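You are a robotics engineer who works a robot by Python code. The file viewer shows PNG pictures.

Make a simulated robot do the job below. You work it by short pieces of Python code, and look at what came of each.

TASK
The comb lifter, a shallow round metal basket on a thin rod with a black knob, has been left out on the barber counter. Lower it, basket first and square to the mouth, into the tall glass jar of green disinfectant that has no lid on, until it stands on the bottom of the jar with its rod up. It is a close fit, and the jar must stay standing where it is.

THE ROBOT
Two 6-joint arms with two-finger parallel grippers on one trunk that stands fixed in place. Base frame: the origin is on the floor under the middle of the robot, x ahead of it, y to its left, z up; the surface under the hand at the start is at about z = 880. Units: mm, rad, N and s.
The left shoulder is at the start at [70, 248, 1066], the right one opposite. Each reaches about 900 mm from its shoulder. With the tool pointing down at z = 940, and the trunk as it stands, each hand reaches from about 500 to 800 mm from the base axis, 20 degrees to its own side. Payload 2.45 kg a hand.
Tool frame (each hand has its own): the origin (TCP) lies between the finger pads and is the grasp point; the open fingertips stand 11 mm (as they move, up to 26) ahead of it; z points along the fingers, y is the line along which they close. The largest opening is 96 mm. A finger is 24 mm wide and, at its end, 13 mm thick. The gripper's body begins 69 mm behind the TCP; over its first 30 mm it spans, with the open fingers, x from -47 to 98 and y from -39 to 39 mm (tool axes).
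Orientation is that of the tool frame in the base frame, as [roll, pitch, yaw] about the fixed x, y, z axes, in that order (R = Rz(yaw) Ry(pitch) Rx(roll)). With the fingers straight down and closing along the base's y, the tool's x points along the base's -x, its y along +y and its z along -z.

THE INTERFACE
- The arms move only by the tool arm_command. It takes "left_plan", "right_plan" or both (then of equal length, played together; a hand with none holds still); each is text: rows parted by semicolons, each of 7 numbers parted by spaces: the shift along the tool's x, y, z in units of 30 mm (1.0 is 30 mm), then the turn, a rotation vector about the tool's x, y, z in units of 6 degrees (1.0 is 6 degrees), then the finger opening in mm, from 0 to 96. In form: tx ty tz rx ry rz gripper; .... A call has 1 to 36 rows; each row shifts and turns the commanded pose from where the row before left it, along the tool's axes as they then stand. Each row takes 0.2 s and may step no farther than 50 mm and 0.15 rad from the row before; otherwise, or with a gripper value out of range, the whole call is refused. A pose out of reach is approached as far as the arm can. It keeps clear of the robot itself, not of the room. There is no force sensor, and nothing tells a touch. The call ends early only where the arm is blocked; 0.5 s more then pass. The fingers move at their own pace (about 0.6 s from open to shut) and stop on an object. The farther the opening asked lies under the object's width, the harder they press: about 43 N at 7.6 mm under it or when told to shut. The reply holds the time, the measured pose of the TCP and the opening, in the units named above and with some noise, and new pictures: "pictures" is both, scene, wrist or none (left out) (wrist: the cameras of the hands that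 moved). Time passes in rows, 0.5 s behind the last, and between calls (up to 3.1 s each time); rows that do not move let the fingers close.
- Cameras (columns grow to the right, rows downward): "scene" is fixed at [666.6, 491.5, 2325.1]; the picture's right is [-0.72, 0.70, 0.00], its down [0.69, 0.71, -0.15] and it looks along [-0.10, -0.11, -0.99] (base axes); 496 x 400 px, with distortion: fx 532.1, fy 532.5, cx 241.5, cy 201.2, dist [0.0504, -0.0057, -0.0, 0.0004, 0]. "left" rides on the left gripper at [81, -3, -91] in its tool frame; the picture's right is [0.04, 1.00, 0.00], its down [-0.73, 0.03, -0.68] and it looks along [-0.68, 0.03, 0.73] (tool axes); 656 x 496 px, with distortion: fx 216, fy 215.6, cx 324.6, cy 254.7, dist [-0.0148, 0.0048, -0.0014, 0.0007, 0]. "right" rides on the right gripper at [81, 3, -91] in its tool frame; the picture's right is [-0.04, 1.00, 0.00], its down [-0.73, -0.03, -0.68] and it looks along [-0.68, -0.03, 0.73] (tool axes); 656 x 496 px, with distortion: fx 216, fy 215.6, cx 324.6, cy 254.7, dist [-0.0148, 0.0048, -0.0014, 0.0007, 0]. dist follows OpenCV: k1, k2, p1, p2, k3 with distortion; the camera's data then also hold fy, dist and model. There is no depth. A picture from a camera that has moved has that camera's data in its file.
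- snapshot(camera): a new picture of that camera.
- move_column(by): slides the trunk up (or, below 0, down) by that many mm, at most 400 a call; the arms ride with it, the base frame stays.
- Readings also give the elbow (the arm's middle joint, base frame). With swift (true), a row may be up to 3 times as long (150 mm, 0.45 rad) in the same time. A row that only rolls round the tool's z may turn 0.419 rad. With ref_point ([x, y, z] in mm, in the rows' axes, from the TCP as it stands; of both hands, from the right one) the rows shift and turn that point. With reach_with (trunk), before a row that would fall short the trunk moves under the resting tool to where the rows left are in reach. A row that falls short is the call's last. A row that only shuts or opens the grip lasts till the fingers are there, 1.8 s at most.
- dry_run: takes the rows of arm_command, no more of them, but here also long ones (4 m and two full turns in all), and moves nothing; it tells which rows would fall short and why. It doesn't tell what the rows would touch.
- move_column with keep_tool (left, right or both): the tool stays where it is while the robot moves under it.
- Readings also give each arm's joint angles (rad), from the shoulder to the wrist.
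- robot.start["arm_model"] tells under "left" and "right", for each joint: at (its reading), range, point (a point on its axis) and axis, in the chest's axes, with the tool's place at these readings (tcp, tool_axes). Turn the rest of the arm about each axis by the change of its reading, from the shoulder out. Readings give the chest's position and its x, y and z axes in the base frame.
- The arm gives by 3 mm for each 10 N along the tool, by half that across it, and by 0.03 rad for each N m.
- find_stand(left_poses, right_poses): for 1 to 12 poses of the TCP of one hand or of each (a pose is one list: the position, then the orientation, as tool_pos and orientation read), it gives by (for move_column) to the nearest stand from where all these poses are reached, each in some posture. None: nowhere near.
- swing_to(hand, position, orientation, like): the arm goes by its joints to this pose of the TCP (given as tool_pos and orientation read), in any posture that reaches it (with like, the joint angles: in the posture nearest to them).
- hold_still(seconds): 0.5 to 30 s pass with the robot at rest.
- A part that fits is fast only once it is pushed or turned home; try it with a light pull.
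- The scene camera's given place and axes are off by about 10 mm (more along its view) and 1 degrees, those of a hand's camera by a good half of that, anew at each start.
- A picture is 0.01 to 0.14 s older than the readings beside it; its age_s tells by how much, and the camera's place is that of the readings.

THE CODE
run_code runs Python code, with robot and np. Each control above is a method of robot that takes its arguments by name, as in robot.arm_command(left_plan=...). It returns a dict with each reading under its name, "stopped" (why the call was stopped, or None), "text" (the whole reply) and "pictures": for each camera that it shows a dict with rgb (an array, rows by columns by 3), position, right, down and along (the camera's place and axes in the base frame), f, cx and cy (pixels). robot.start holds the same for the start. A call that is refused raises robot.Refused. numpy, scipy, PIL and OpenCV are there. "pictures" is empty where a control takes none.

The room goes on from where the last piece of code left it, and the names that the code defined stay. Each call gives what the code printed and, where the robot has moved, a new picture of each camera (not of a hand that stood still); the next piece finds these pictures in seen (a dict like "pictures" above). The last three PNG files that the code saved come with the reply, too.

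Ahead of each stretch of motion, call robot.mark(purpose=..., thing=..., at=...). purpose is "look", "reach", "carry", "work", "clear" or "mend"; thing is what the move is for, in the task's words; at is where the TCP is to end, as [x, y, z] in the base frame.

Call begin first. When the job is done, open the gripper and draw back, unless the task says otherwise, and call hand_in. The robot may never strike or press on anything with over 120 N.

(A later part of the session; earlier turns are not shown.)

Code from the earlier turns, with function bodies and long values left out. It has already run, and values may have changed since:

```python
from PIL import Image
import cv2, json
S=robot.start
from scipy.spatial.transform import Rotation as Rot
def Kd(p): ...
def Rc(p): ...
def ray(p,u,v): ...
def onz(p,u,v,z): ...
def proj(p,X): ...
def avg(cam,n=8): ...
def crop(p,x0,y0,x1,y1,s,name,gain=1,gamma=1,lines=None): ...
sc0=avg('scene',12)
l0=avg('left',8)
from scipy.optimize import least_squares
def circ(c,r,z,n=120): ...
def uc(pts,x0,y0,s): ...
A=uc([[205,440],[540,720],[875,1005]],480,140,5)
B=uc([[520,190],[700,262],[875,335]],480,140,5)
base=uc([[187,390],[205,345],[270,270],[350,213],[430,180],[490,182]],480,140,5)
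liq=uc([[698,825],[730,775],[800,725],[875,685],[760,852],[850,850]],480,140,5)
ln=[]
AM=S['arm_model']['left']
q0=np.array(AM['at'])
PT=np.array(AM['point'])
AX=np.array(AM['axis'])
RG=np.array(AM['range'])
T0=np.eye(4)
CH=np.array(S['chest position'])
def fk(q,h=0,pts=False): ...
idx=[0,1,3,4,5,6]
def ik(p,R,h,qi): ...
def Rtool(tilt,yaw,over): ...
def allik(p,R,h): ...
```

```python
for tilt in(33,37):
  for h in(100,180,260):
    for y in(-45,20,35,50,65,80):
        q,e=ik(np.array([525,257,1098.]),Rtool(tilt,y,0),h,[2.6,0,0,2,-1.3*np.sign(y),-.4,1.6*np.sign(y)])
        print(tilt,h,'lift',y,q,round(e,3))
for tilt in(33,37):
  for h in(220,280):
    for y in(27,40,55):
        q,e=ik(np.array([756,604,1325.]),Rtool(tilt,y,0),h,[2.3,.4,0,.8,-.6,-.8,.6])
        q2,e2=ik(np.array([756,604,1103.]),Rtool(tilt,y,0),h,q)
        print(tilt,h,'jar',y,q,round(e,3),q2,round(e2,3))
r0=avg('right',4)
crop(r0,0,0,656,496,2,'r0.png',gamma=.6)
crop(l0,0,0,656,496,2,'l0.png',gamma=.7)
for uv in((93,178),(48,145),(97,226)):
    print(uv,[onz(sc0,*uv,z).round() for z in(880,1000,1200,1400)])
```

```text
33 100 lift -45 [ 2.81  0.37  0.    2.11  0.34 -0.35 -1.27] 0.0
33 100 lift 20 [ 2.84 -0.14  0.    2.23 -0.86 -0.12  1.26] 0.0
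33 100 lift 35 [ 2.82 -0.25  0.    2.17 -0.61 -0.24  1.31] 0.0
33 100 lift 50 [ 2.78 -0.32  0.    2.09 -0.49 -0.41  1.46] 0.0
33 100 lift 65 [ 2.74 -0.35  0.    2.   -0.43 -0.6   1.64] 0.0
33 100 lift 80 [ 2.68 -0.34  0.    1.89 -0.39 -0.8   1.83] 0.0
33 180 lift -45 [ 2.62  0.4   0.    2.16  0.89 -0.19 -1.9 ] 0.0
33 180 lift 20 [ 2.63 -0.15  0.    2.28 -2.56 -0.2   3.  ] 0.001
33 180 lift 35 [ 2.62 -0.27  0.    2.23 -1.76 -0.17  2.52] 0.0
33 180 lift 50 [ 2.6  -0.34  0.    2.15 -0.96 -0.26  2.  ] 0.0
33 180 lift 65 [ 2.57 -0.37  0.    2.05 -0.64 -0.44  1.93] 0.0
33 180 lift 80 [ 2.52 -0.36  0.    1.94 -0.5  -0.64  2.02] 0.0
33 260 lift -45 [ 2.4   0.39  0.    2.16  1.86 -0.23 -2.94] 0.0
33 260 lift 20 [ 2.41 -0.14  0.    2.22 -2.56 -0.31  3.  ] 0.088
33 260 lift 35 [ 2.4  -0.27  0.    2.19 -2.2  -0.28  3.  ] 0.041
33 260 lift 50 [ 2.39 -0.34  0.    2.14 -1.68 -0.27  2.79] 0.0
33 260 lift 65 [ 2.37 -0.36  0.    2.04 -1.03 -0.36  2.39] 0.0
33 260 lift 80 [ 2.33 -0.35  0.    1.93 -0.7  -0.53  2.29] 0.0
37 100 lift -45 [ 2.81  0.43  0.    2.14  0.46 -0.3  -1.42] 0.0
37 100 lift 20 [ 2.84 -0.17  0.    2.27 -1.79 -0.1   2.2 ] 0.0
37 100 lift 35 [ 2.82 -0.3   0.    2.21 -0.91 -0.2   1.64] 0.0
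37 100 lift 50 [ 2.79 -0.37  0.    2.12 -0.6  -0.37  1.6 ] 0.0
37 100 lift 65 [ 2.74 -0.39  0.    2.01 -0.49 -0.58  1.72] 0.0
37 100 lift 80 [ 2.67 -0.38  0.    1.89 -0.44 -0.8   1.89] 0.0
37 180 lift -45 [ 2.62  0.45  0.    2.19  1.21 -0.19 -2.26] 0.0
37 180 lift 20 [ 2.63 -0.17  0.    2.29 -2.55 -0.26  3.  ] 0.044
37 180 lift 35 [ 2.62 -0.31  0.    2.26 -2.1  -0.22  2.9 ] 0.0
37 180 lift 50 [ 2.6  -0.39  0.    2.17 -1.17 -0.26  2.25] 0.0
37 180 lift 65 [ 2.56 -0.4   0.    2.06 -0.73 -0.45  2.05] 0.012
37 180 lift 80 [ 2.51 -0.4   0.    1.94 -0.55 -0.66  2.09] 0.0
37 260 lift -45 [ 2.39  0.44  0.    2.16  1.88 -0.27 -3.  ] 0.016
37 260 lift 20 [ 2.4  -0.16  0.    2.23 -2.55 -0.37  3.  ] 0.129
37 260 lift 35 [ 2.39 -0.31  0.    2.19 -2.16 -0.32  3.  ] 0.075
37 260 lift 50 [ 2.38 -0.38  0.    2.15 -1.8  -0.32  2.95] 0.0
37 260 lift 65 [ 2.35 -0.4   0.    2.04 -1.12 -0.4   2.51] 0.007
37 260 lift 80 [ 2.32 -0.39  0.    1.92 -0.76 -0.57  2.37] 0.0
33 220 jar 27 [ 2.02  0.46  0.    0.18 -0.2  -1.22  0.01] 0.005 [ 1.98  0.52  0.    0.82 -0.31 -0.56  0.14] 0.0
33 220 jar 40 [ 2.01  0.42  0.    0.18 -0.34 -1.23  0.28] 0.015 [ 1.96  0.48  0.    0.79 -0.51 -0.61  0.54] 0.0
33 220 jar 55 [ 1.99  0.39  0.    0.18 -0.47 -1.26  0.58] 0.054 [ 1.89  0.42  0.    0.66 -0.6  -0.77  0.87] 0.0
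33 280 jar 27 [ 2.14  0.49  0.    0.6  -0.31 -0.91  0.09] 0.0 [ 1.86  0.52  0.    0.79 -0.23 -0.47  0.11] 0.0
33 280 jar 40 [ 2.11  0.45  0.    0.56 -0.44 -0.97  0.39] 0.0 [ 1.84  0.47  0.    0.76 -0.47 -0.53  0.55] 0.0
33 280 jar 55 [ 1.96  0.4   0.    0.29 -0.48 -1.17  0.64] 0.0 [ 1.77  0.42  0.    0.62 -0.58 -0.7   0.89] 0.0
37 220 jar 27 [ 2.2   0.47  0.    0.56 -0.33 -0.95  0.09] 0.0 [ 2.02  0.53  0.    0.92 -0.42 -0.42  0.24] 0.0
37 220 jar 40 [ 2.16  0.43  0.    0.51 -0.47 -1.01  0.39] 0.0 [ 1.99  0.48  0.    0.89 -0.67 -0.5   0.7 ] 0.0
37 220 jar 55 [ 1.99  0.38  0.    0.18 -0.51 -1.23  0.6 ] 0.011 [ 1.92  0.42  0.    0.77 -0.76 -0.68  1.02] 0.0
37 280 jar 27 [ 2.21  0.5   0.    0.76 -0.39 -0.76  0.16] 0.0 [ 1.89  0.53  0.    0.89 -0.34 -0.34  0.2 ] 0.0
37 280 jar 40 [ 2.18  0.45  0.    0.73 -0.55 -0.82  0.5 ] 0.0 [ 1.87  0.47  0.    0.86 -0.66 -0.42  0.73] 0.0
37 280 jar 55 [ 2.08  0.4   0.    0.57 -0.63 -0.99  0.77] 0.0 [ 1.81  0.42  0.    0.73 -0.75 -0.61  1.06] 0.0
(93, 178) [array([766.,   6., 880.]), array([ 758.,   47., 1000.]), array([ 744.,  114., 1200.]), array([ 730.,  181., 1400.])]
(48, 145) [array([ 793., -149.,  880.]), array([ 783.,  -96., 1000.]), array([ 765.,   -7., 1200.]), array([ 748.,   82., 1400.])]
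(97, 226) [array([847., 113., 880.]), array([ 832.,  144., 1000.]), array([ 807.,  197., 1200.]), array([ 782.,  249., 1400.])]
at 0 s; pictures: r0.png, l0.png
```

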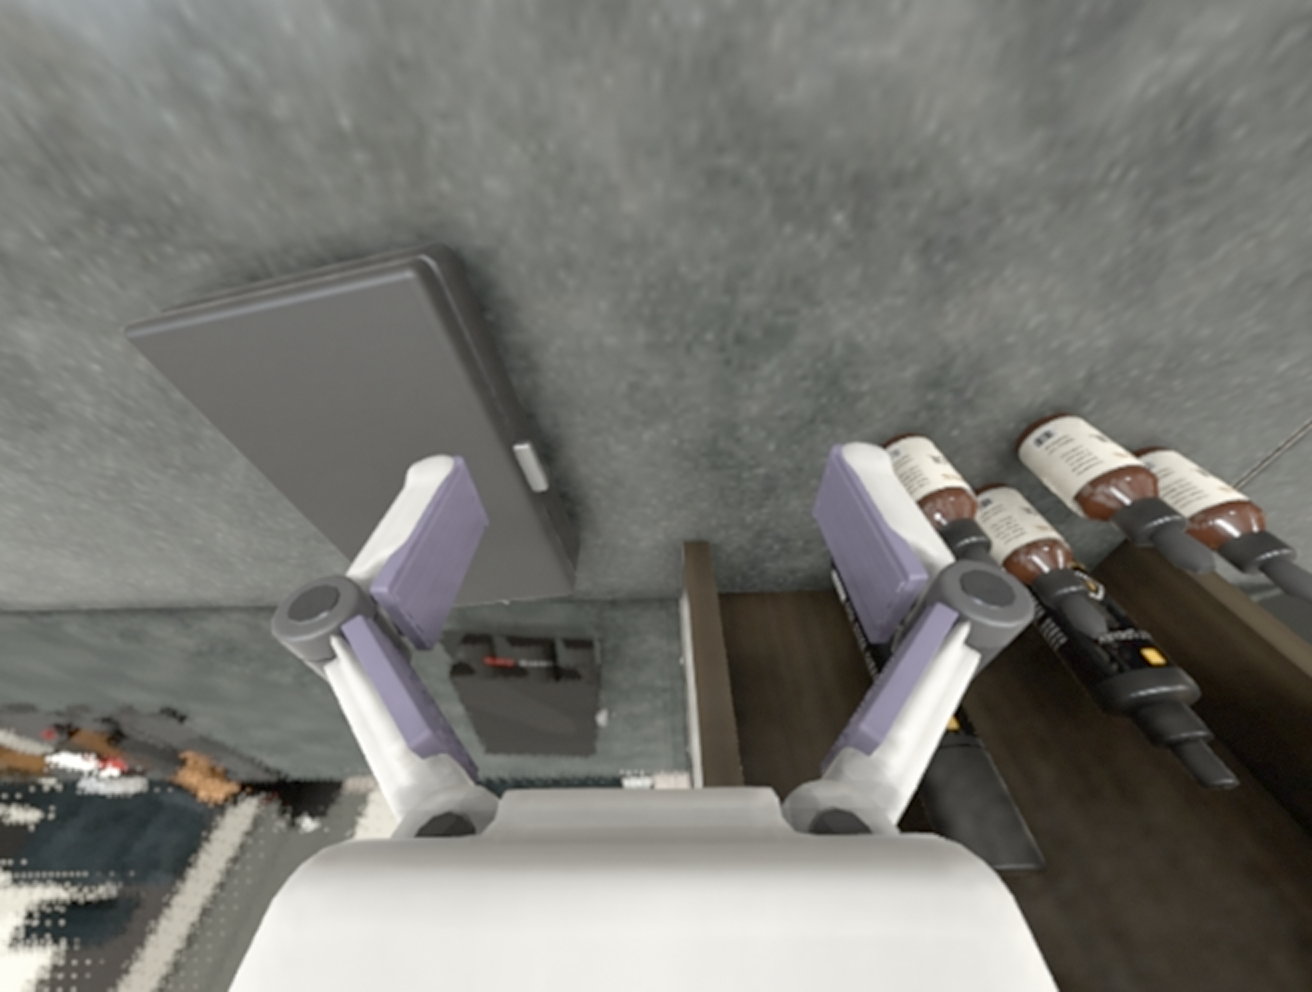

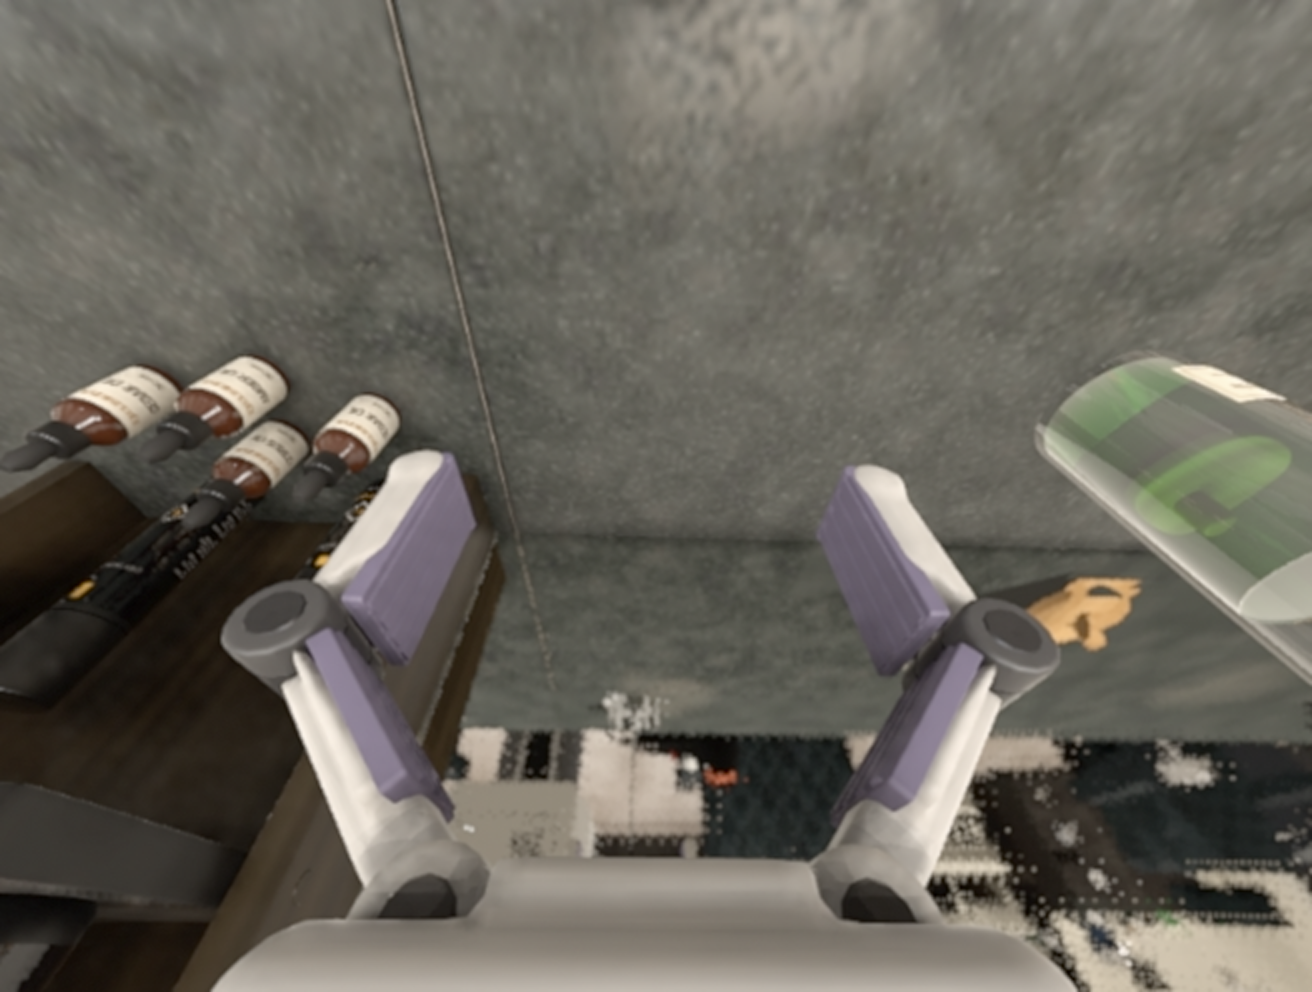

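```python
def eul(R): return Rot.from_matrix(R).as_euler('xyz').tolist()
def pose(p,R): return list(map(float,p))+eul(R)
for tilt in(34,):
  for h in(270,):
    for y in(55,60,65,70,75):
      for dz,tl in((0,tilt),(40,27),(80,18)):
        q,e=ik(np.array([520,260,1098.+dz]),Rtool(tl,y,0),h,[2.6,0,0,2,-1.,-.4,2.2])
        print(tl,h,'lift',y,dz,q,round(e,3),fk(q,h,True)[2][3].round())
print(robot.find_stand(left_poses=[pose([520,260,1098],Rtool(34,65,0)),pose([520,260,1180],Rtool(18,60,0)),pose([756,604,1325],Rtool(34,33,0)),pose([756,604,1103],Rtool(34,33,0))])['text'])
ln=[]
for z,c in((1130,(255,0,0)),(1380,(0,255,0))):
    ln.append((proj(sc0,np.c_[np.full(40,750),np.linspace(-210,90,40),np.full(40,z)]),c))
for z,c in((1215,(0,128,255)),(1380,(255,255,0))):
    ln.append((proj(sc0,circ((680,-248),55,z)),c))
crop(sc0,0,0,130,270,5,'s1.png',gain=1.3,gamma=.6,lines=ln)
```

```text
34 270 lift 55 0 [ 2.36 -0.36  0.    2.13 -1.58 -0.31  2.79] 0.0 [ 345.  118. 1559.]
27 270 lift 55 40 [ 2.48 -0.27  0.    2.11 -0.96 -0.26  2.07] 0.0 [ 322.  147. 1597.]
18 270 lift 55 80 [ 2.57 -0.16  0.    2.05 -0.38 -0.39  1.4 ] 0.0 [ 300.  189. 1627.]
34 270 lift 60 0 [ 2.35 -0.36  0.    2.09 -1.34 -0.33  2.64] 0.0 [ 346.  114. 1556.]
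27 270 lift 60 40 [ 2.47 -0.28  0.    2.08 -0.83 -0.31  2.03] 0.0 [ 323.  144. 1594.]
18 270 lift 60 80 [ 2.57 -0.17  0.    2.03 -0.36 -0.42  1.47] 0.0 [ 302.  186. 1625.]
34 270 lift 65 0 [ 2.34 -0.37  0.    2.06 -1.15 -0.36  2.52] 0.0 [ 347.  113. 1553.]
27 270 lift 65 40 [ 2.46 -0.29  0.    2.06 -0.73 -0.36  2.01] 0.0 [ 325.  142. 1591.]
18 270 lift 65 80 [ 2.56 -0.17  0.    2.02 -0.35 -0.46  1.55] 0.0 [ 304.  184. 1623.]
34 270 lift 70 0 [ 2.33 -0.37  0.    2.02 -0.99 -0.41  2.44] 0.0 [ 349.  113. 1551.]
27 270 lift 70 40 [ 2.45 -0.29  0.    2.03 -0.65 -0.41  2.02] 0.0 [ 327.  141. 1589.]
18 270 lift 70 80 [ 2.55 -0.18  0.    2.   -0.34 -0.5   1.62] 0.0 [ 306.  183. 1621.]
34 270 lift 75 0 [ 2.32 -0.37  0.    1.98 -0.86 -0.46  2.39] 0.0 [ 352.  114. 1548.]
27 270 lift 75 40 [ 2.44 -0.29  0.    2.   -0.59 -0.46  2.03] 0.0 [ 330.  141. 1586.]
18 270 lift 75 80 [ 2.54 -0.18  0.    1.97 -0.32 -0.54  1.69] 0.0 [ 309.  182. 1618.]
by: None
at 0 s; pictures: scene, s1.png
```

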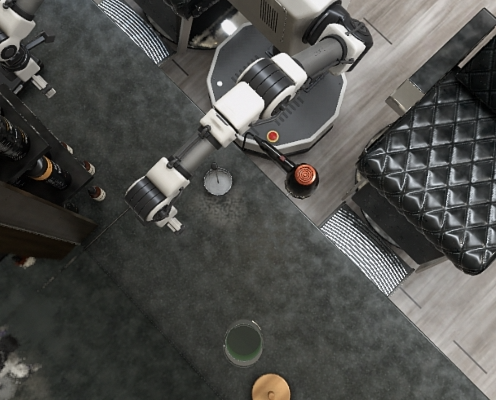

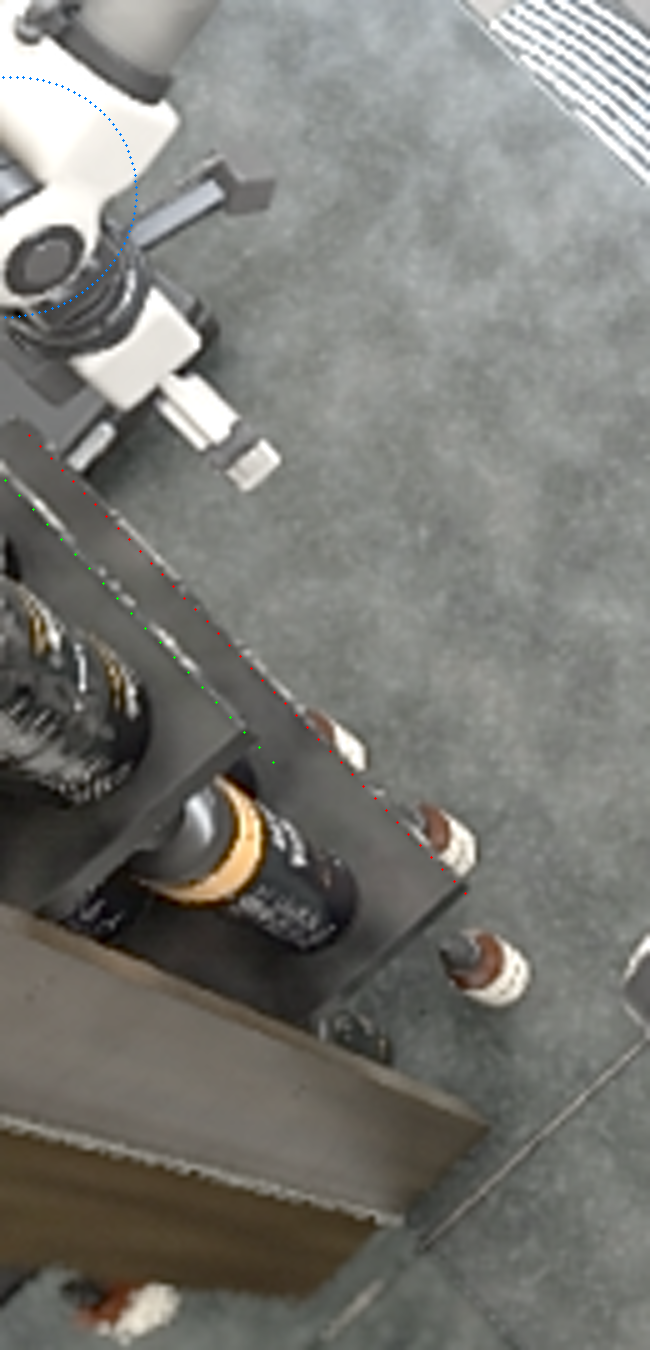

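```python
def fs(*ps): return robot.find_stand(left_poses=list(ps))['text'].replace('\n',' ')
for tl in(34,37,40,45):
    print(tl,'above',[fs(pose([756,604,1320],Rtool(tl,y,0))) for y in(20,30,40)],'in',fs(pose([756,604,1103],Rtool(tl,30,0))),'both',fs(pose([756,604,1103],Rtool(tl,30,0)),pose([756,604,1320],Rtool(tl,30,0))))
for tl in(34,40):
    for y in(-60,-45,0,30,45,65):
        print(tl,y,'grasp',fs(pose([520,260,1098],Rtool(tl,y,0))),'with above',fs(pose([520,260,1098],Rtool(tl,y,0)),pose([756,604,1320],Rtool(tl,30,0))))
```

```text
34 above ['by: None', 'by: None', 'by: None'] in by: None both by: None
37 above ['by: None', 'by: None', 'by: None'] in by: 200.0 both by: None
40 above ['by: None', 'by: None', 'by: None'] in by: 200.0 both by: None
45 above ['by: None', 'by: None', 'by: None'] in by: 100.0 both by: None
34 -60 grasp by: 0.0 with above by: None
34 -45 grasp by: 100.0 with above by: None
34 0 grasp by: 100.0 with above by: None
34 30 grasp by: 100.0 with above by: None
34 45 grasp by: 0.0 with above by: None
34 65 grasp by: 0.0 with above by: None
40 -60 grasp by: 0.0 with above by: None
40 -45 grasp by: 100.0 with above by: None
40 0 grasp by: 100.0 with above by: None
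40 30 grasp by: 100.0 with above by: None
40 45 grasp by: None with above by: None
40 65 grasp by: -300.0 with above by: None
at 0 s; pictures: scene
```

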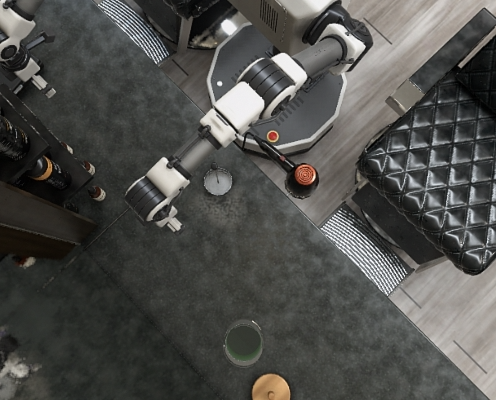

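```python
from scipy.spatial.transform import Slerp
def Rof(o): return Rot.from_euler('xyz',o).as_matrix()
def row(p0,R0,p1,R1,g):
    t=R0.T@(np.array(p1)-p0)/30; r=np.degrees(Rot.from_matrix(R0.T@R1).as_rotvec())/6
    return ' '.join('%.4f'%v for v in np.r_[t,r])+' %.1f'%g
def rows(p0,R0,wps):
    out=[]; p0=np.array(p0,float)
    for p,R,g in wps:
        out.append(row(p0,R0,p,R,g)); p0=np.array(p,float); R0=R
    return '; '.join(out)
P0=np.array(S['left_tool_pos']); R0=Rof(S['left_orientation'])
def dry(wps): 
    try: return robot.dry_run(left_plan=rows(P0,R0,wps))['text']
    except robot.Refused as e: return 'REF '+str(e)
for tl in(34,37,40,45,50):
    print(tl,dry([([756,604,1320-280],Rtool(tl,30,0),96)]))
    print('   in',dry([([756,604,1320-280],Rtool(tl,30,0),96),([756,604,1103-280],Rtool(tl,30,0),96)]))
```

```text
34 every row is in reach
   in every row is in reach
37 every row is in reach
   in every row is in reach
40 every row is in reach
   in every row is in reach
45 every row is in reach
   in every row is in reach
50 every row is in reach
   in every row is in reach
at 0 s; pictures: scene
```

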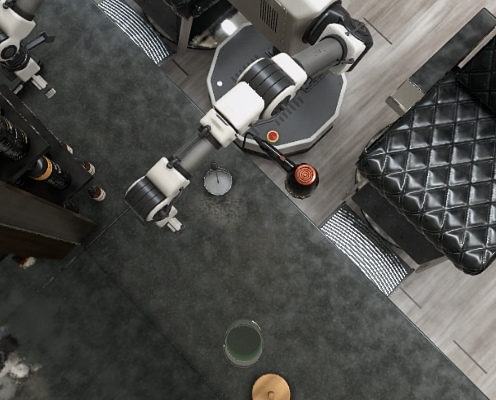

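```python
H=280
def W(p,tl,y): return (np.array(p,float)-[0,0,H],Rtool(tl,y,0),96)
u=np.array([np.cos(.5),np.sin(.5),0])
for tl in(34,37):
    for d in(0,10,20,30,40):
        print(tl,d,dry([W(np.array([756,604,1335])+d*u,tl,30)])[:160])
for tl in(35,):
  for y in(55,65,75):
    for dy in(0,-10,-20):
        print(tl,y,dy,dry([W([512,248,1180],18,y-5),W([520,260+dy,1095],tl,y),W([520,260,1200],tl,y),W([600,400,1335],tl,50),W([756,604,1335],tl,30),W([756,604,1100],tl,30)])[:260])
```

```text
34 0 every row is in reach
34 10 every row is in reach
34 20 left hand would fall short: row 1 (row 1: the arm is stretched; short by 13.0 mm and 0.017 rad; the last pose is in reach with the trunk moved by 50.0 mm; with 
34 30 left hand would fall short: row 1 (row 1: the arm is stretched; short by 45.0 mm and 0.087 rad; the last pose is in reach with the trunk moved by 100.0 mm; with
34 40 left hand would fall short: row 1 (row 1: the arm is stretched; short by 78.0 mm and 0.157 rad; no clear posture reaches the last pose from here; it does with t
37 0 every row is in reach
37 10 every row is in reach
37 20 every row is in reach
37 30 left hand would fall short: row 1 (row 1: the arm is stretched; short by 12.0 mm and 0.017 rad; the last pose is in reach with the trunk moved by 50.0 mm; with 
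37 40 left hand would fall short: row 1 (row 1: the arm is stretched; short by 42.0 mm and 0.087 rad; the last pose is in reach with the trunk moved by 100.0 mm; with
35 55 0 left hand would fall short: row 2, 3 (row 2: the arm would meet the robot's body; short by 49.0 mm and 0.175 rad; another posture of the arm reaches the last pose; with reach_with the robot looks for a place from which the rows are in reach)
35 55 -10 left hand would fall short: row 2, 3 (row 2: the arm would meet the robot's body; short by 57.0 mm and 0.209 rad; another posture of the arm reaches the last pose; with reach_with the robot looks for a place from which the rows are in reach)
35 55 -20 left hand would fall short: row 2, 3 (row 2: the arm would meet the robot's body; short by 62.0 mm and 0.227 rad; another posture of the arm reaches the last pose; with reach_with the robot looks for a place from which the rows are in reach)
35 65 0 left hand would fall short: row 2, 3 (row 2: the arm would meet the robot's body; short by 58.0 mm and 0.209 rad; another posture of the arm reaches the last pose; with reach_with the robot looks for a place from which the rows are in reach)
35 65 -10 left hand would fall short: row 2, 3 (row 2: the arm would meet the robot's body; short by 64.0 mm and 0.227 rad; another posture of the arm reaches the last pose; with reach_with the robot looks for a place from which the rows are in reach)
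35 65 -20 left hand would fall short: row 2, 3 (row 2: the arm would meet the robot's body; short by 68.0 mm and 0.244 rad; another posture of the arm reaches the last pose; with reach_with the robot looks for a place from which the rows are in reach)
35 75 0 left hand would fall short: row 2, 3, 4 (row 2: the arm would meet the robot's body; short by 60.0 mm and 0.209 rad; another posture of the arm reaches the last pose; with reach_with the robot looks for a place from which the rows are in reach)
35 75 -10 left hand would fall short: row 2, 3, 4 (row 2: the arm would meet the robot's body; short by 65.0 mm and 0.244 rad; another posture of the arm reaches the last pose; with reach_with the robot looks for a place from which the rows are in reach)
35 75 -20 left hand would fall short: row 2, 3, 4 (row 2: the arm would meet the robot's body; short by 69.0 mm and 0.262 rad; another posture of the arm reaches the last pose; with reach_with the robot looks for a place from which the rows are in reach)
at 0 s; pictures: scene
```

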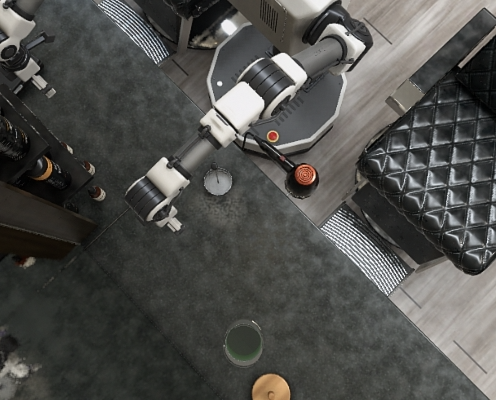

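```python
for H,ys in((130,(-30,-45,-60)),(280,(-55,-65,-75))):
  for y in ys:
    qi=[2.6,0.2,0,2,.5,-.5,-1.5]
    for p,tl in(([515,275,1175],15),([520,260,1098],35),([520,260,1180],35)):
        qi,e=ik(np.array(p,float),Rtool(tl,y,0),H,qi); print('  ',qi,round(e,3))
    print(H,y,dry([W([515,275,1175],15,y),W([520,260,1098],35,y),W([520,260,1180],35,y)])[:260])
```

```text
[ 2.87  0.19  0.    1.96 -0.06 -0.69 -0.55] 0.0
   [ 2.78  0.35  0.    2.25  1.02 -0.08 -1.73] 0.0
   [ 2.95  0.31  0.    2.16  0.18 -0.3  -0.82] 0.0
130 -30 left hand would fall short: row 2 (row 2: the arm can't take that pose from this posture; short by 5.0 mm and 0.017 rad; another posture of the arm reaches the last pose; with reach_with the robot looks for a place from which the rows are in reach)
   [ 2.85  0.22  0.    1.92 -0.02 -0.75 -0.85] 0.0
   [ 2.75  0.43  0.    2.16  0.48 -0.25 -1.47] 0.0
   [ 2.92  0.39  0.    2.08  0.24 -0.46 -1.14] 0.0
130 -45 every row is in reach
   [ 2.83  0.24  0.    1.88  0.01 -0.83 -1.14] 0.0
   [ 2.71  0.46  0.    2.06  0.38 -0.46 -1.62] 0.0
   [ 2.87  0.42  0.    1.98  0.27 -0.66 -1.41] 0.0
130 -60 every row is in reach
   [ 2.56  0.27  0.    2.04  0.03 -0.39 -1.15] 0.0
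   [ 2.34  0.46  0.    2.1   1.48 -0.28 -2.78] 0.0
   [ 2.56  0.47  0.    2.13  0.77 -0.27 -2.01] 0.0
280 -55 every row is in reach
   [ 2.54  0.28  0.    2.01  0.05 -0.45 -1.35] 0.0
   [ 2.32  0.46  0.    2.03  1.02 -0.35 -2.48] 0.0
   [ 2.54  0.48  0.    2.05  0.57 -0.4  -1.96] 0.0
280 -65 every row is in reach
   [ 2.53  0.28  0.    1.97  0.06 -0.52 -1.53] 0.0
   [ 2.3   0.45  0.    1.95  0.76 -0.46 -2.36] 0.0
   [ 2.51  0.47  0.    1.98  0.48 -0.55 -2.01] 0.0
280 -75 every row is in reach
at 0 s; pictures: scene
```

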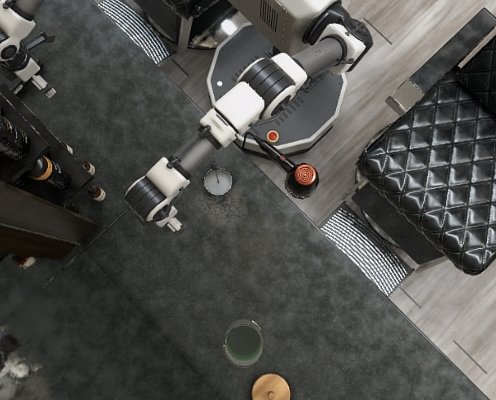

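```python
H=280
print(dry([W([515,275,1175],15,-65),W([520,260,1098],35,-65),W([520,260,1170],35,-62),W([560,330,1270],35,-35),W([640,450,1330],35,5),W([756,604,1335],35,30),W([756,604,1100],35,30)]))
views={'l0':l0}
robot.mark(purpose='reach',thing='comb lifter',at=[515,275,1175])
r=robot.move_column(by=280)
print(r['text'])
views['l1']=avg('left',6); sc1=avg('scene',10)
crop(views['l1'],0,0,656,496,2,'l1.png',gamma=.8)
```

```text
every row is in reach
time: 3.9
left_tool_pos: [681.4, 248.0, 1368.5]
left_orientation: [-3.141, -0.003, 3.142]
left_opening: 96.1
left_joint angles: [2.344, 0.0, 0.0, 0.892, 0.0, -1.449, 0.0]
left_elbow: [360.6, 248.4, 1582.8]
right_tool_pos: [680.3, -248.4, 1288.9]
right_orientation: [3.141, -0.002, 3.141]
right_opening: 95.7
right_joint angles: [2.304, 0.0, 0.0, 1.072, 0.0, -1.23, 0.0]
right_elbow: [371.8, -245.8, 1571.8]
trunk travel left (down, up): [-830.0, 10.0]
chest position: [5.6, 0.1, 1346.1]
chest axes: [[1.0, 0.0, -0.0051], [0.0, 1.0, 0.0], [0.0051, 0.0, 1.0]]
at 4 s; pictures: scene, right, left, l1.png
```

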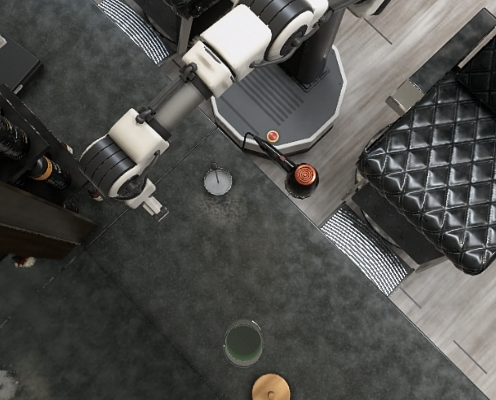

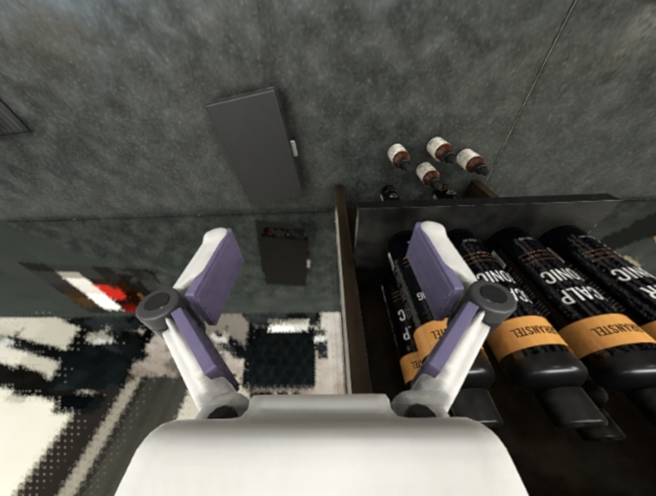

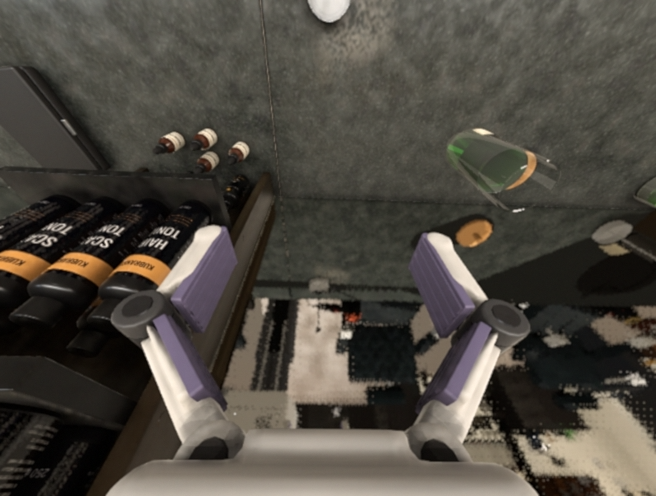

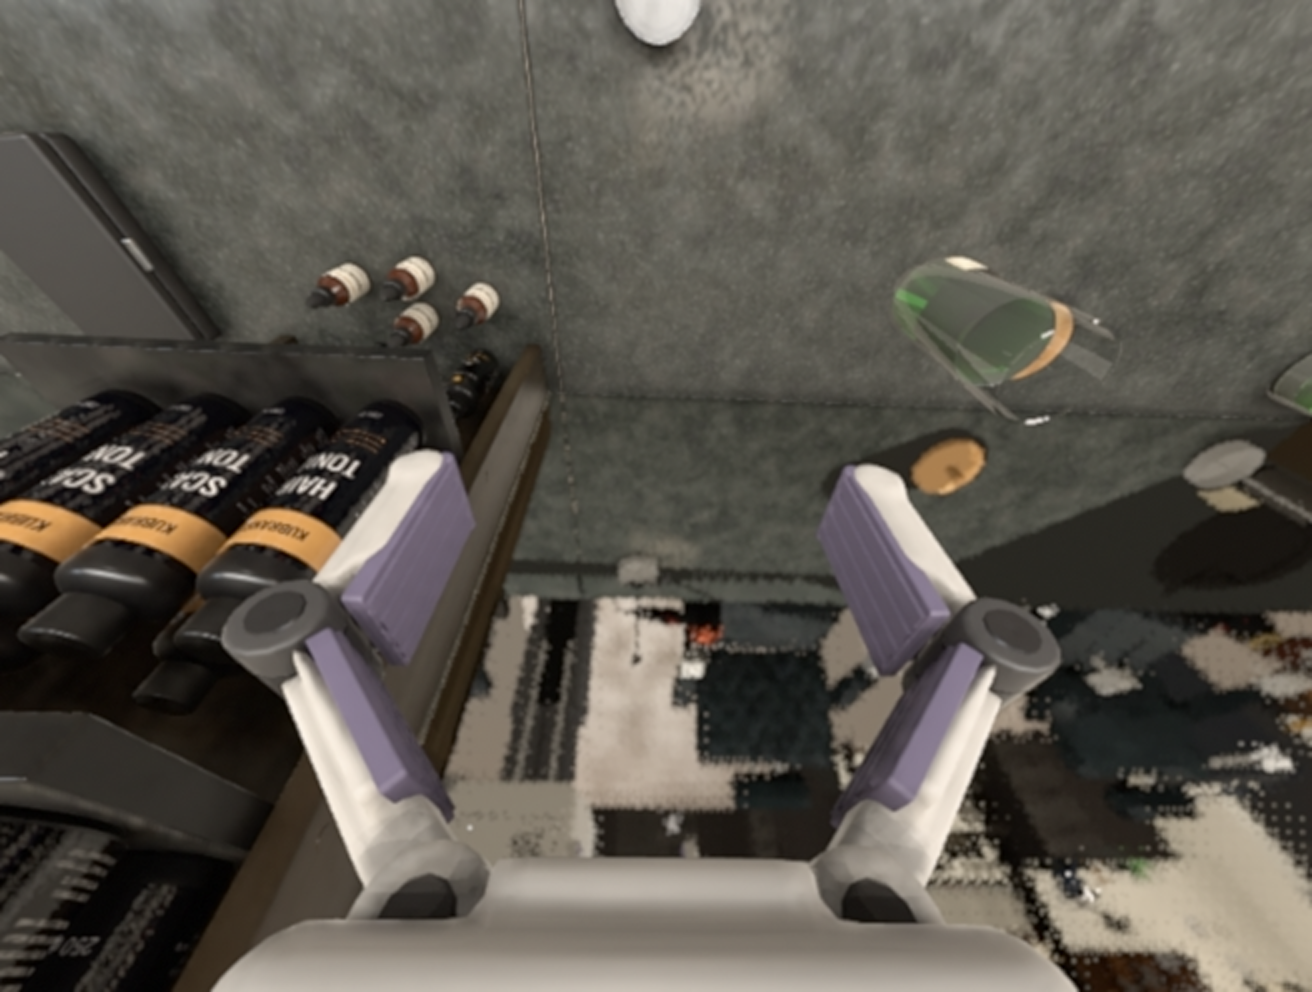

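```python
from scipy.interpolate import CubicSpline, PchipInterpolator
cmd={'p':np.array([680.,248.,1369.5]),'R':Rtool(0,0,0),'s':np.array([680.,248.,1369.5,0,0,96])}
def path(way,n,ease=True):
    # way: list of [x,y,z,tilt,yaw,grip], from the present command
    Wp=np.array([cmd['s']]+[list(w) for w in way],float)
    d=np.sqrt((np.diff(Wp[:,:3],axis=0)**2).sum(1)+(np.diff(Wp[:,3:5],axis=0)**2).sum(1)*25)+1e-6
    t=np.r_[0,np.cumsum(d)]/d.sum(); f=PchipInterpolator(t,Wp)
    k=np.arange(1,n+1)/n
    if ease:
        v=np.minimum(1,np.minimum(k-.5/n,1-k+.5/n)/.25); k=np.cumsum(v)/v.sum()
    return f(k)
def plan(st): return rows(cmd['p'],cmd['R'],[(s[:3],Rtool(s[3],s[4],0),s[5]) for s in st])
def go(st,check=True):
    pl=plan(st)
    if check:
        t=robot.dry_run(left_plan=pl)['text']
        if 'every row' not in t: print('NOT RUN',t); return None
    r=robot.arm_command(left_plan=pl)
    s=st[-1]; cmd.update(p=s[:3].copy(),R=Rtool(s[3],s[4],0),s=s.copy())
    print(r['text']); print('stopped',r['stopped'],'pos err',np.array(r['left_tool_pos'])-cmd['p'],'rot err (base, deg)',np.degrees(Rot.from_matrix(Rof(r['left_orientation'])@cmd['R'].T).as_rotvec()))
    return r
print(onz(views['l1'],329,22,895))
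st=path([[570,270,1270,8,-38,65],[515,275,1185,15,-65,50]],14)
robot.mark(purpose='reach',thing='comb lifter',at=[515,275,1185])
r=go(st)
views['l2']=avg('left',8); sc2=avg('scene',6)
crop(views['l2'],240,0,420,260,5,'l2.png',gamma=.8)
```

```text
[552.64 251.79 895.  ]
time: 7.8
left_tool_pos: [513.7, 274.9, 1186.0]
left_orientation: [-3.138, 0.264, 2.008]
left_opening: 51.0
left_joint angles: [2.569, 0.281, 0.0, 2.009, 0.049, -0.469, -1.342]
left_elbow: [293.0, 354.0, 1631.2]
right_tool_pos: [680.7, -247.2, 1289.0]
right_orientation: [3.141, 0.0, 3.141]
right_opening: 95.7
right_joint angles: [2.302, 0.0, 0.0, 1.066, 0.0, -1.234, 0.0]
right_elbow: [371.8, -245.8, 1571.8]
left joints allow a turn about the tool's z of: [1.571, -4.363]
trunk travel left (down, up): [-830.0, 10.0]
chest position: [6.5, 0.6, 1345.1]
chest axes: [[1.0, 0.0, -0.0042], [0.0, 1.0, -0.0005], [0.0042, 0.0005, 1.0]]
stopped None pos err [-1.3 -0.1  1. ] rot err (base, deg) [-0.2   0.13 -0.  ]
at 8 s; pictures: scene, left, l2.png
```

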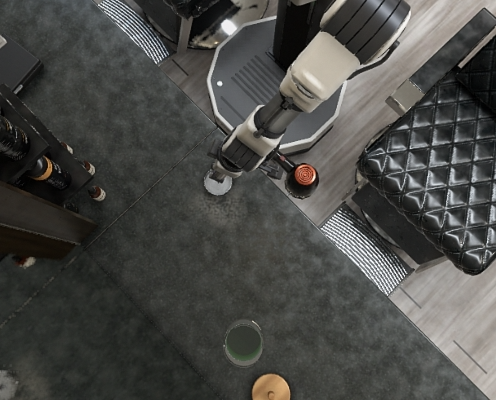

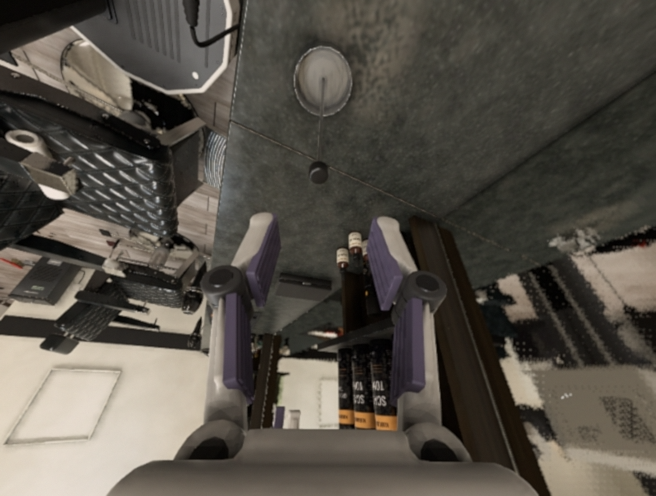

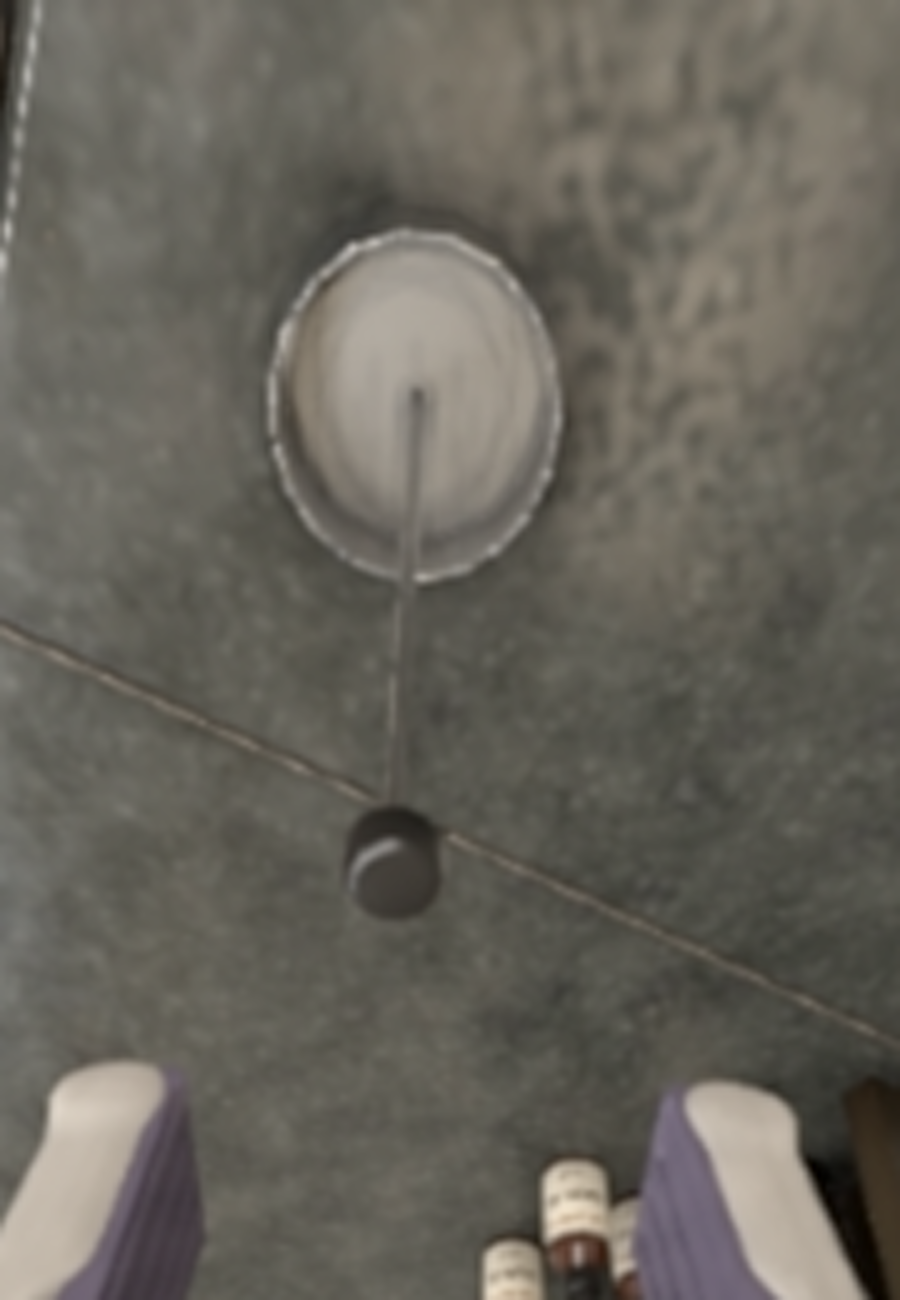

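```python
from scipy.ndimage import gaussian_filter, map_coordinates
cal={'h':np.zeros(6),'s':np.zeros(6),'z':880.}
def corr(p,d,e=None):
    q=dict(p); R=Rc(p); pos=p['position']+R@d[:3]; R=R@Rot.from_rotvec(d[3:]).as_matrix()
    if e is not None: pos=pos+e[:3]; R=Rot.from_rotvec(e[3:]).as_matrix()@R
    q.update(position=pos,right=R[:,0],down=R[:,1],along=R[:,2]); return q
verr={}
def C(n):
    p=views[n]; return corr(p,cal['s']) if n[0]=='s' else corr(p,cal['h'],verr.get(n))
GX=np.arange(400,900,1.5); GY=np.arange(-200,900,1.5)
def rect(p,z):
    X,Y=np.meshgrid(GX,GY,indexing='ij'); P=np.c_[X.ravel(),Y.ravel(),np.full(X.size,z)]
    uv=proj(p,P); Xc=(P-p['position'])@Rc(p); g=p['rgb'].mean(2)
    ok=(Xc[:,2]>0)&(np.abs(Xc[:,0])<1.7*Xc[:,2])&(np.abs(Xc[:,1])<1.3*Xc[:,2])&(uv[:,0]>1)&(uv[:,0]<g.shape[1]-2)&(uv[:,1]>1)&(uv[:,1]<g.shape[0]-2)
    im=map_coordinates(g,[np.clip(uv[:,1],0,1e3),np.clip(uv[:,0],0,1e3)],order=3,mode='nearest')
    return (im*ok).reshape(X.shape),ok.reshape(X.shape)
views['s1']=sc1; views['s2']=sc2
ims=[rect(C(n),880)[0] for n in('l0','l1','l2','s2')]
Image.fromarray(np.clip(np.vstack(ims)*2,0,255).astype(np.uint8)).save('rect.png')
```

```text
at 8 s; pictures: rect.png
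```

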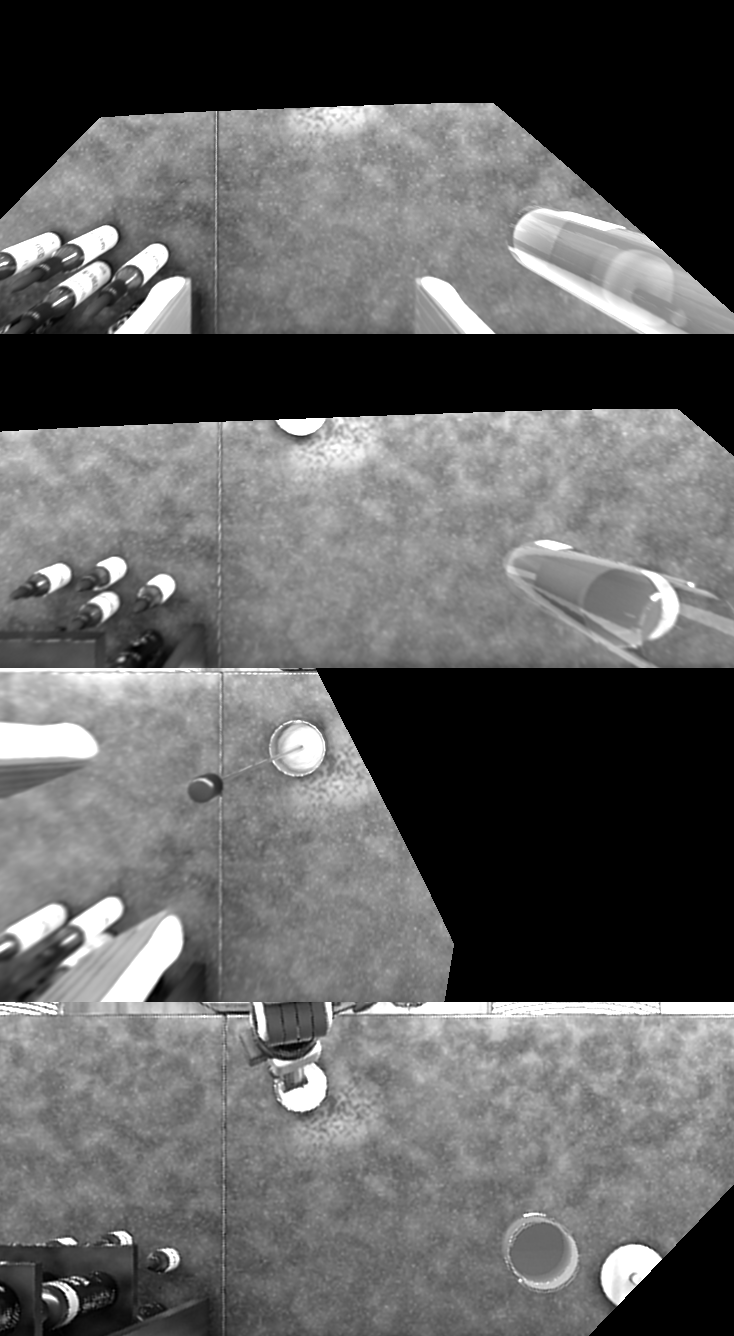

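```python
def bp(im,ok):
    w=ok.astype(float); return (gaussian_filter(im,1.3)/np.maximum(gaussian_filter(w,1.3),1e-3)-gaussian_filter(im,6)/np.maximum(gaussian_filter(w,6),1e-3)).astype(np.float32)*ok
def match(names,srch=12,hw=16,thr=.55,step=16):
    Rr={n:rect(C(n),cal['z']) for n in names}; B={n:bp(*Rr[n]).astype(np.float32) for n in names}; M=[]
    for ia,a in enumerate(names):
        for b in names[ia+1:]:
            if a[0]=='s' and b[0]=='s': continue
            pa,pb=C(a),C(b); cnt=0
            for i in range(hw+srch,len(GX)-hw-srch,step):
                for j in range(hw+srch,len(GY)-hw-srch,step):
                    if not Rr[a][1][i-hw:i+hw+1,j-hw:j+hw+1].all() or not Rr[b][1][i-hw-srch:i+hw+srch+1,j-hw-srch:j+hw+srch+1].all(): continue
                    ta=B[a][i-hw:i+hw+1,j-hw:j+hw+1]; tb=B[b][i-hw-srch:i+hw+srch+1,j-hw-srch:j+hw+srch+1]
                    if np.abs(ta).max()>22 or np.abs(tb).max()>28: continue
                    c=cv2.matchTemplate(tb,ta,cv2.TM_CCOEFF_NORMED); k=np.unravel_index(c.argmax(),c.shape)
                    if c.max()<thr or min(k)==0 or max(k)==2*srch: continue
                    u,v=k; du=.5*(c[u-1,v]-c[u+1,v])/(c[u-1,v]-2*c[u,v]+c[u+1,v]); dv=.5*(c[u,v-1]-c[u,v+1])/(c[u,v-1]-2*c[u,v]+c[u,v+1])
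                    Xa=np.array([GX[i],GY[j],cal['z']]); Xb=Xa+[1.5*(u+du-srch),1.5*(v+dv-srch),0]
                    M.append((a,b,*proj(pa,Xa)[0],*proj(pb,Xb)[0],c.max())); cnt+=1
            print(a,b,cnt,end='; ')
    print(); return M
def rays(p,uv):
    K,d=Kd(p); n=cv2.undistortPointsIter(np.array(uv,float).reshape(-1,1,2),K,d,None,None,(3,30,1e-9))[:,0]
    r=np.c_[n,np.ones(len(n))]@Rc(p).T; return r/np.linalg.norm(r,axis=1)[:,None]
def onzs(p,uv,z):
    r=rays(p,uv); return p['position']+r*((z-p['position'][2])/r[:,2])[:,None]
def solve(M,extra=None,nx=0,x0e=None):
    hv=sorted({n for m in M for n in m[:2] if n[0]=='l'}); G={}
    for m in M: G.setdefault(m[:2],[]).append(m[2:6])
    G={k:np.array(v) for k,v in G.items()}
    def setx(x):
        cal['h']=x[:6]*[1,1,1,1e-3,1e-3,1e-3]; cal['s']=x[6:12]*[1,1,1,1e-3,1e-3,1e-3]; cal['z']=880+x[12]
        for i,n in enumerate(hv): verr[n]=x[13+6*i:19+6*i]*[1,1,1,1e-3,1e-3,1e-3]
    def f(x,raw=False):
        setx(x); o=[]
        for (a,b),v in G.items(): o.append((onzs(C(a),v[:,:2],cal['z'])-onzs(C(b),v[:,2:],cal['z']))[:,:2].ravel())
        o=np.concatenate(o)
        if raw: return o
        o=o/.8; o=np.sign(o)*np.sqrt(np.log1p(o**2))
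        pr=[x[:6]/[5,5,5,9,9,9],x[6:12]/[10,10,20,17,17,17],[x[12]/6]]+[x[13+6*i:19+6*i]/[.4,.4,.4,1,1,1] for i in range(len(hv))]
        ex=[extra(x[13+6*len(hv):])] if extra else []
        return np.concatenate([o]+pr+ex)
    k=[1,1,1,1e3,1e3,1e3]
    x0=np.concatenate([cal['h']*k,cal['s']*k,[cal['z']-880]]+[verr.get(n,np.zeros(6))*k for n in hv]+([x0e] if extra else []))
    r=least_squares(f,x0,diff_step=None,x_scale=1.0); o=f(r.x,True)
    sd=np.sqrt(np.diag(np.linalg.inv(r.jac.T@r.jac)))
    print('n',len(o)//2,'med',np.median(np.abs(o)).round(2),'hand',r.x[:6],'+-',sd[:6],'\nscene',r.x[6:12],'z',cal['z'].round(1),'+-',sd[12].round(1))
    for n in hv: print(n,verr[n]*k)
    return r.x[13+6*len(hv):],sd[13+6*len(hv):]
names=['l0','l1','l2','s1']
M=match(names); solve(M); M=match(names,srch=3,thr=.55); solve(M)
```

```text
l0 l1 236; l0 l2 155; l0 s1 145; l1 l2 189; l1 s1 259; l2 s1 109; 
n 1093 med 0.11 hand [ 4.14 -0.5   8.56  1.65 -6.58  2.38] +- [0.94 2.96 2.45 0.82 3.33 3.01] 
scene [ 18.87   2.25  15.68   7.26 -11.41   6.8 ] z 888.2 +- 3.7
l0 [ 0.53  0.29  0.35  1.36  0.38 -0.34]
l1 [-0.47 -0.16  0.16 -0.93  0.66  0.2 ]
l2 [-0.04 -0.15 -0.55 -1.13 -0.   -0.06]
l0 l1 228; l0 l2 159; l0 s1 162; l1 l2 206; l1 s1 300; l2 s1 146; 
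n 1201 med 0.09 hand [ 4.17 -0.47  8.62  1.57 -6.8   2.57] +- [0.94 2.95 2.45 0.77 3.23 2.91] 
scene [ 19.31   2.77  15.78   7.53 -11.8    7.14] z 888.2 +- 3.7
l0 [ 0.51  0.24  0.35  1.37  0.23 -0.31]
l1 [-0.45 -0.12  0.16 -1.06  0.66  0.17]
l2 [-0.04 -0.15 -0.54 -0.94 -0.05 -0.03]
at 8 s; pictures: none, as the robot has not moved
```

```python
crop(views['l2'],225,195,425,325,7,'a.png',gain=1.5,gamma=.8)
crop(views['l1'],160,215,490,345,4,'b.png',gain=1.2,gamma=.8)
crop(views['l2'],285,35,360,195,8,'c.png',gain=1.3,gamma=.8)
```

```text
at 8 s; pictures: a.png, b.png, c.png
```

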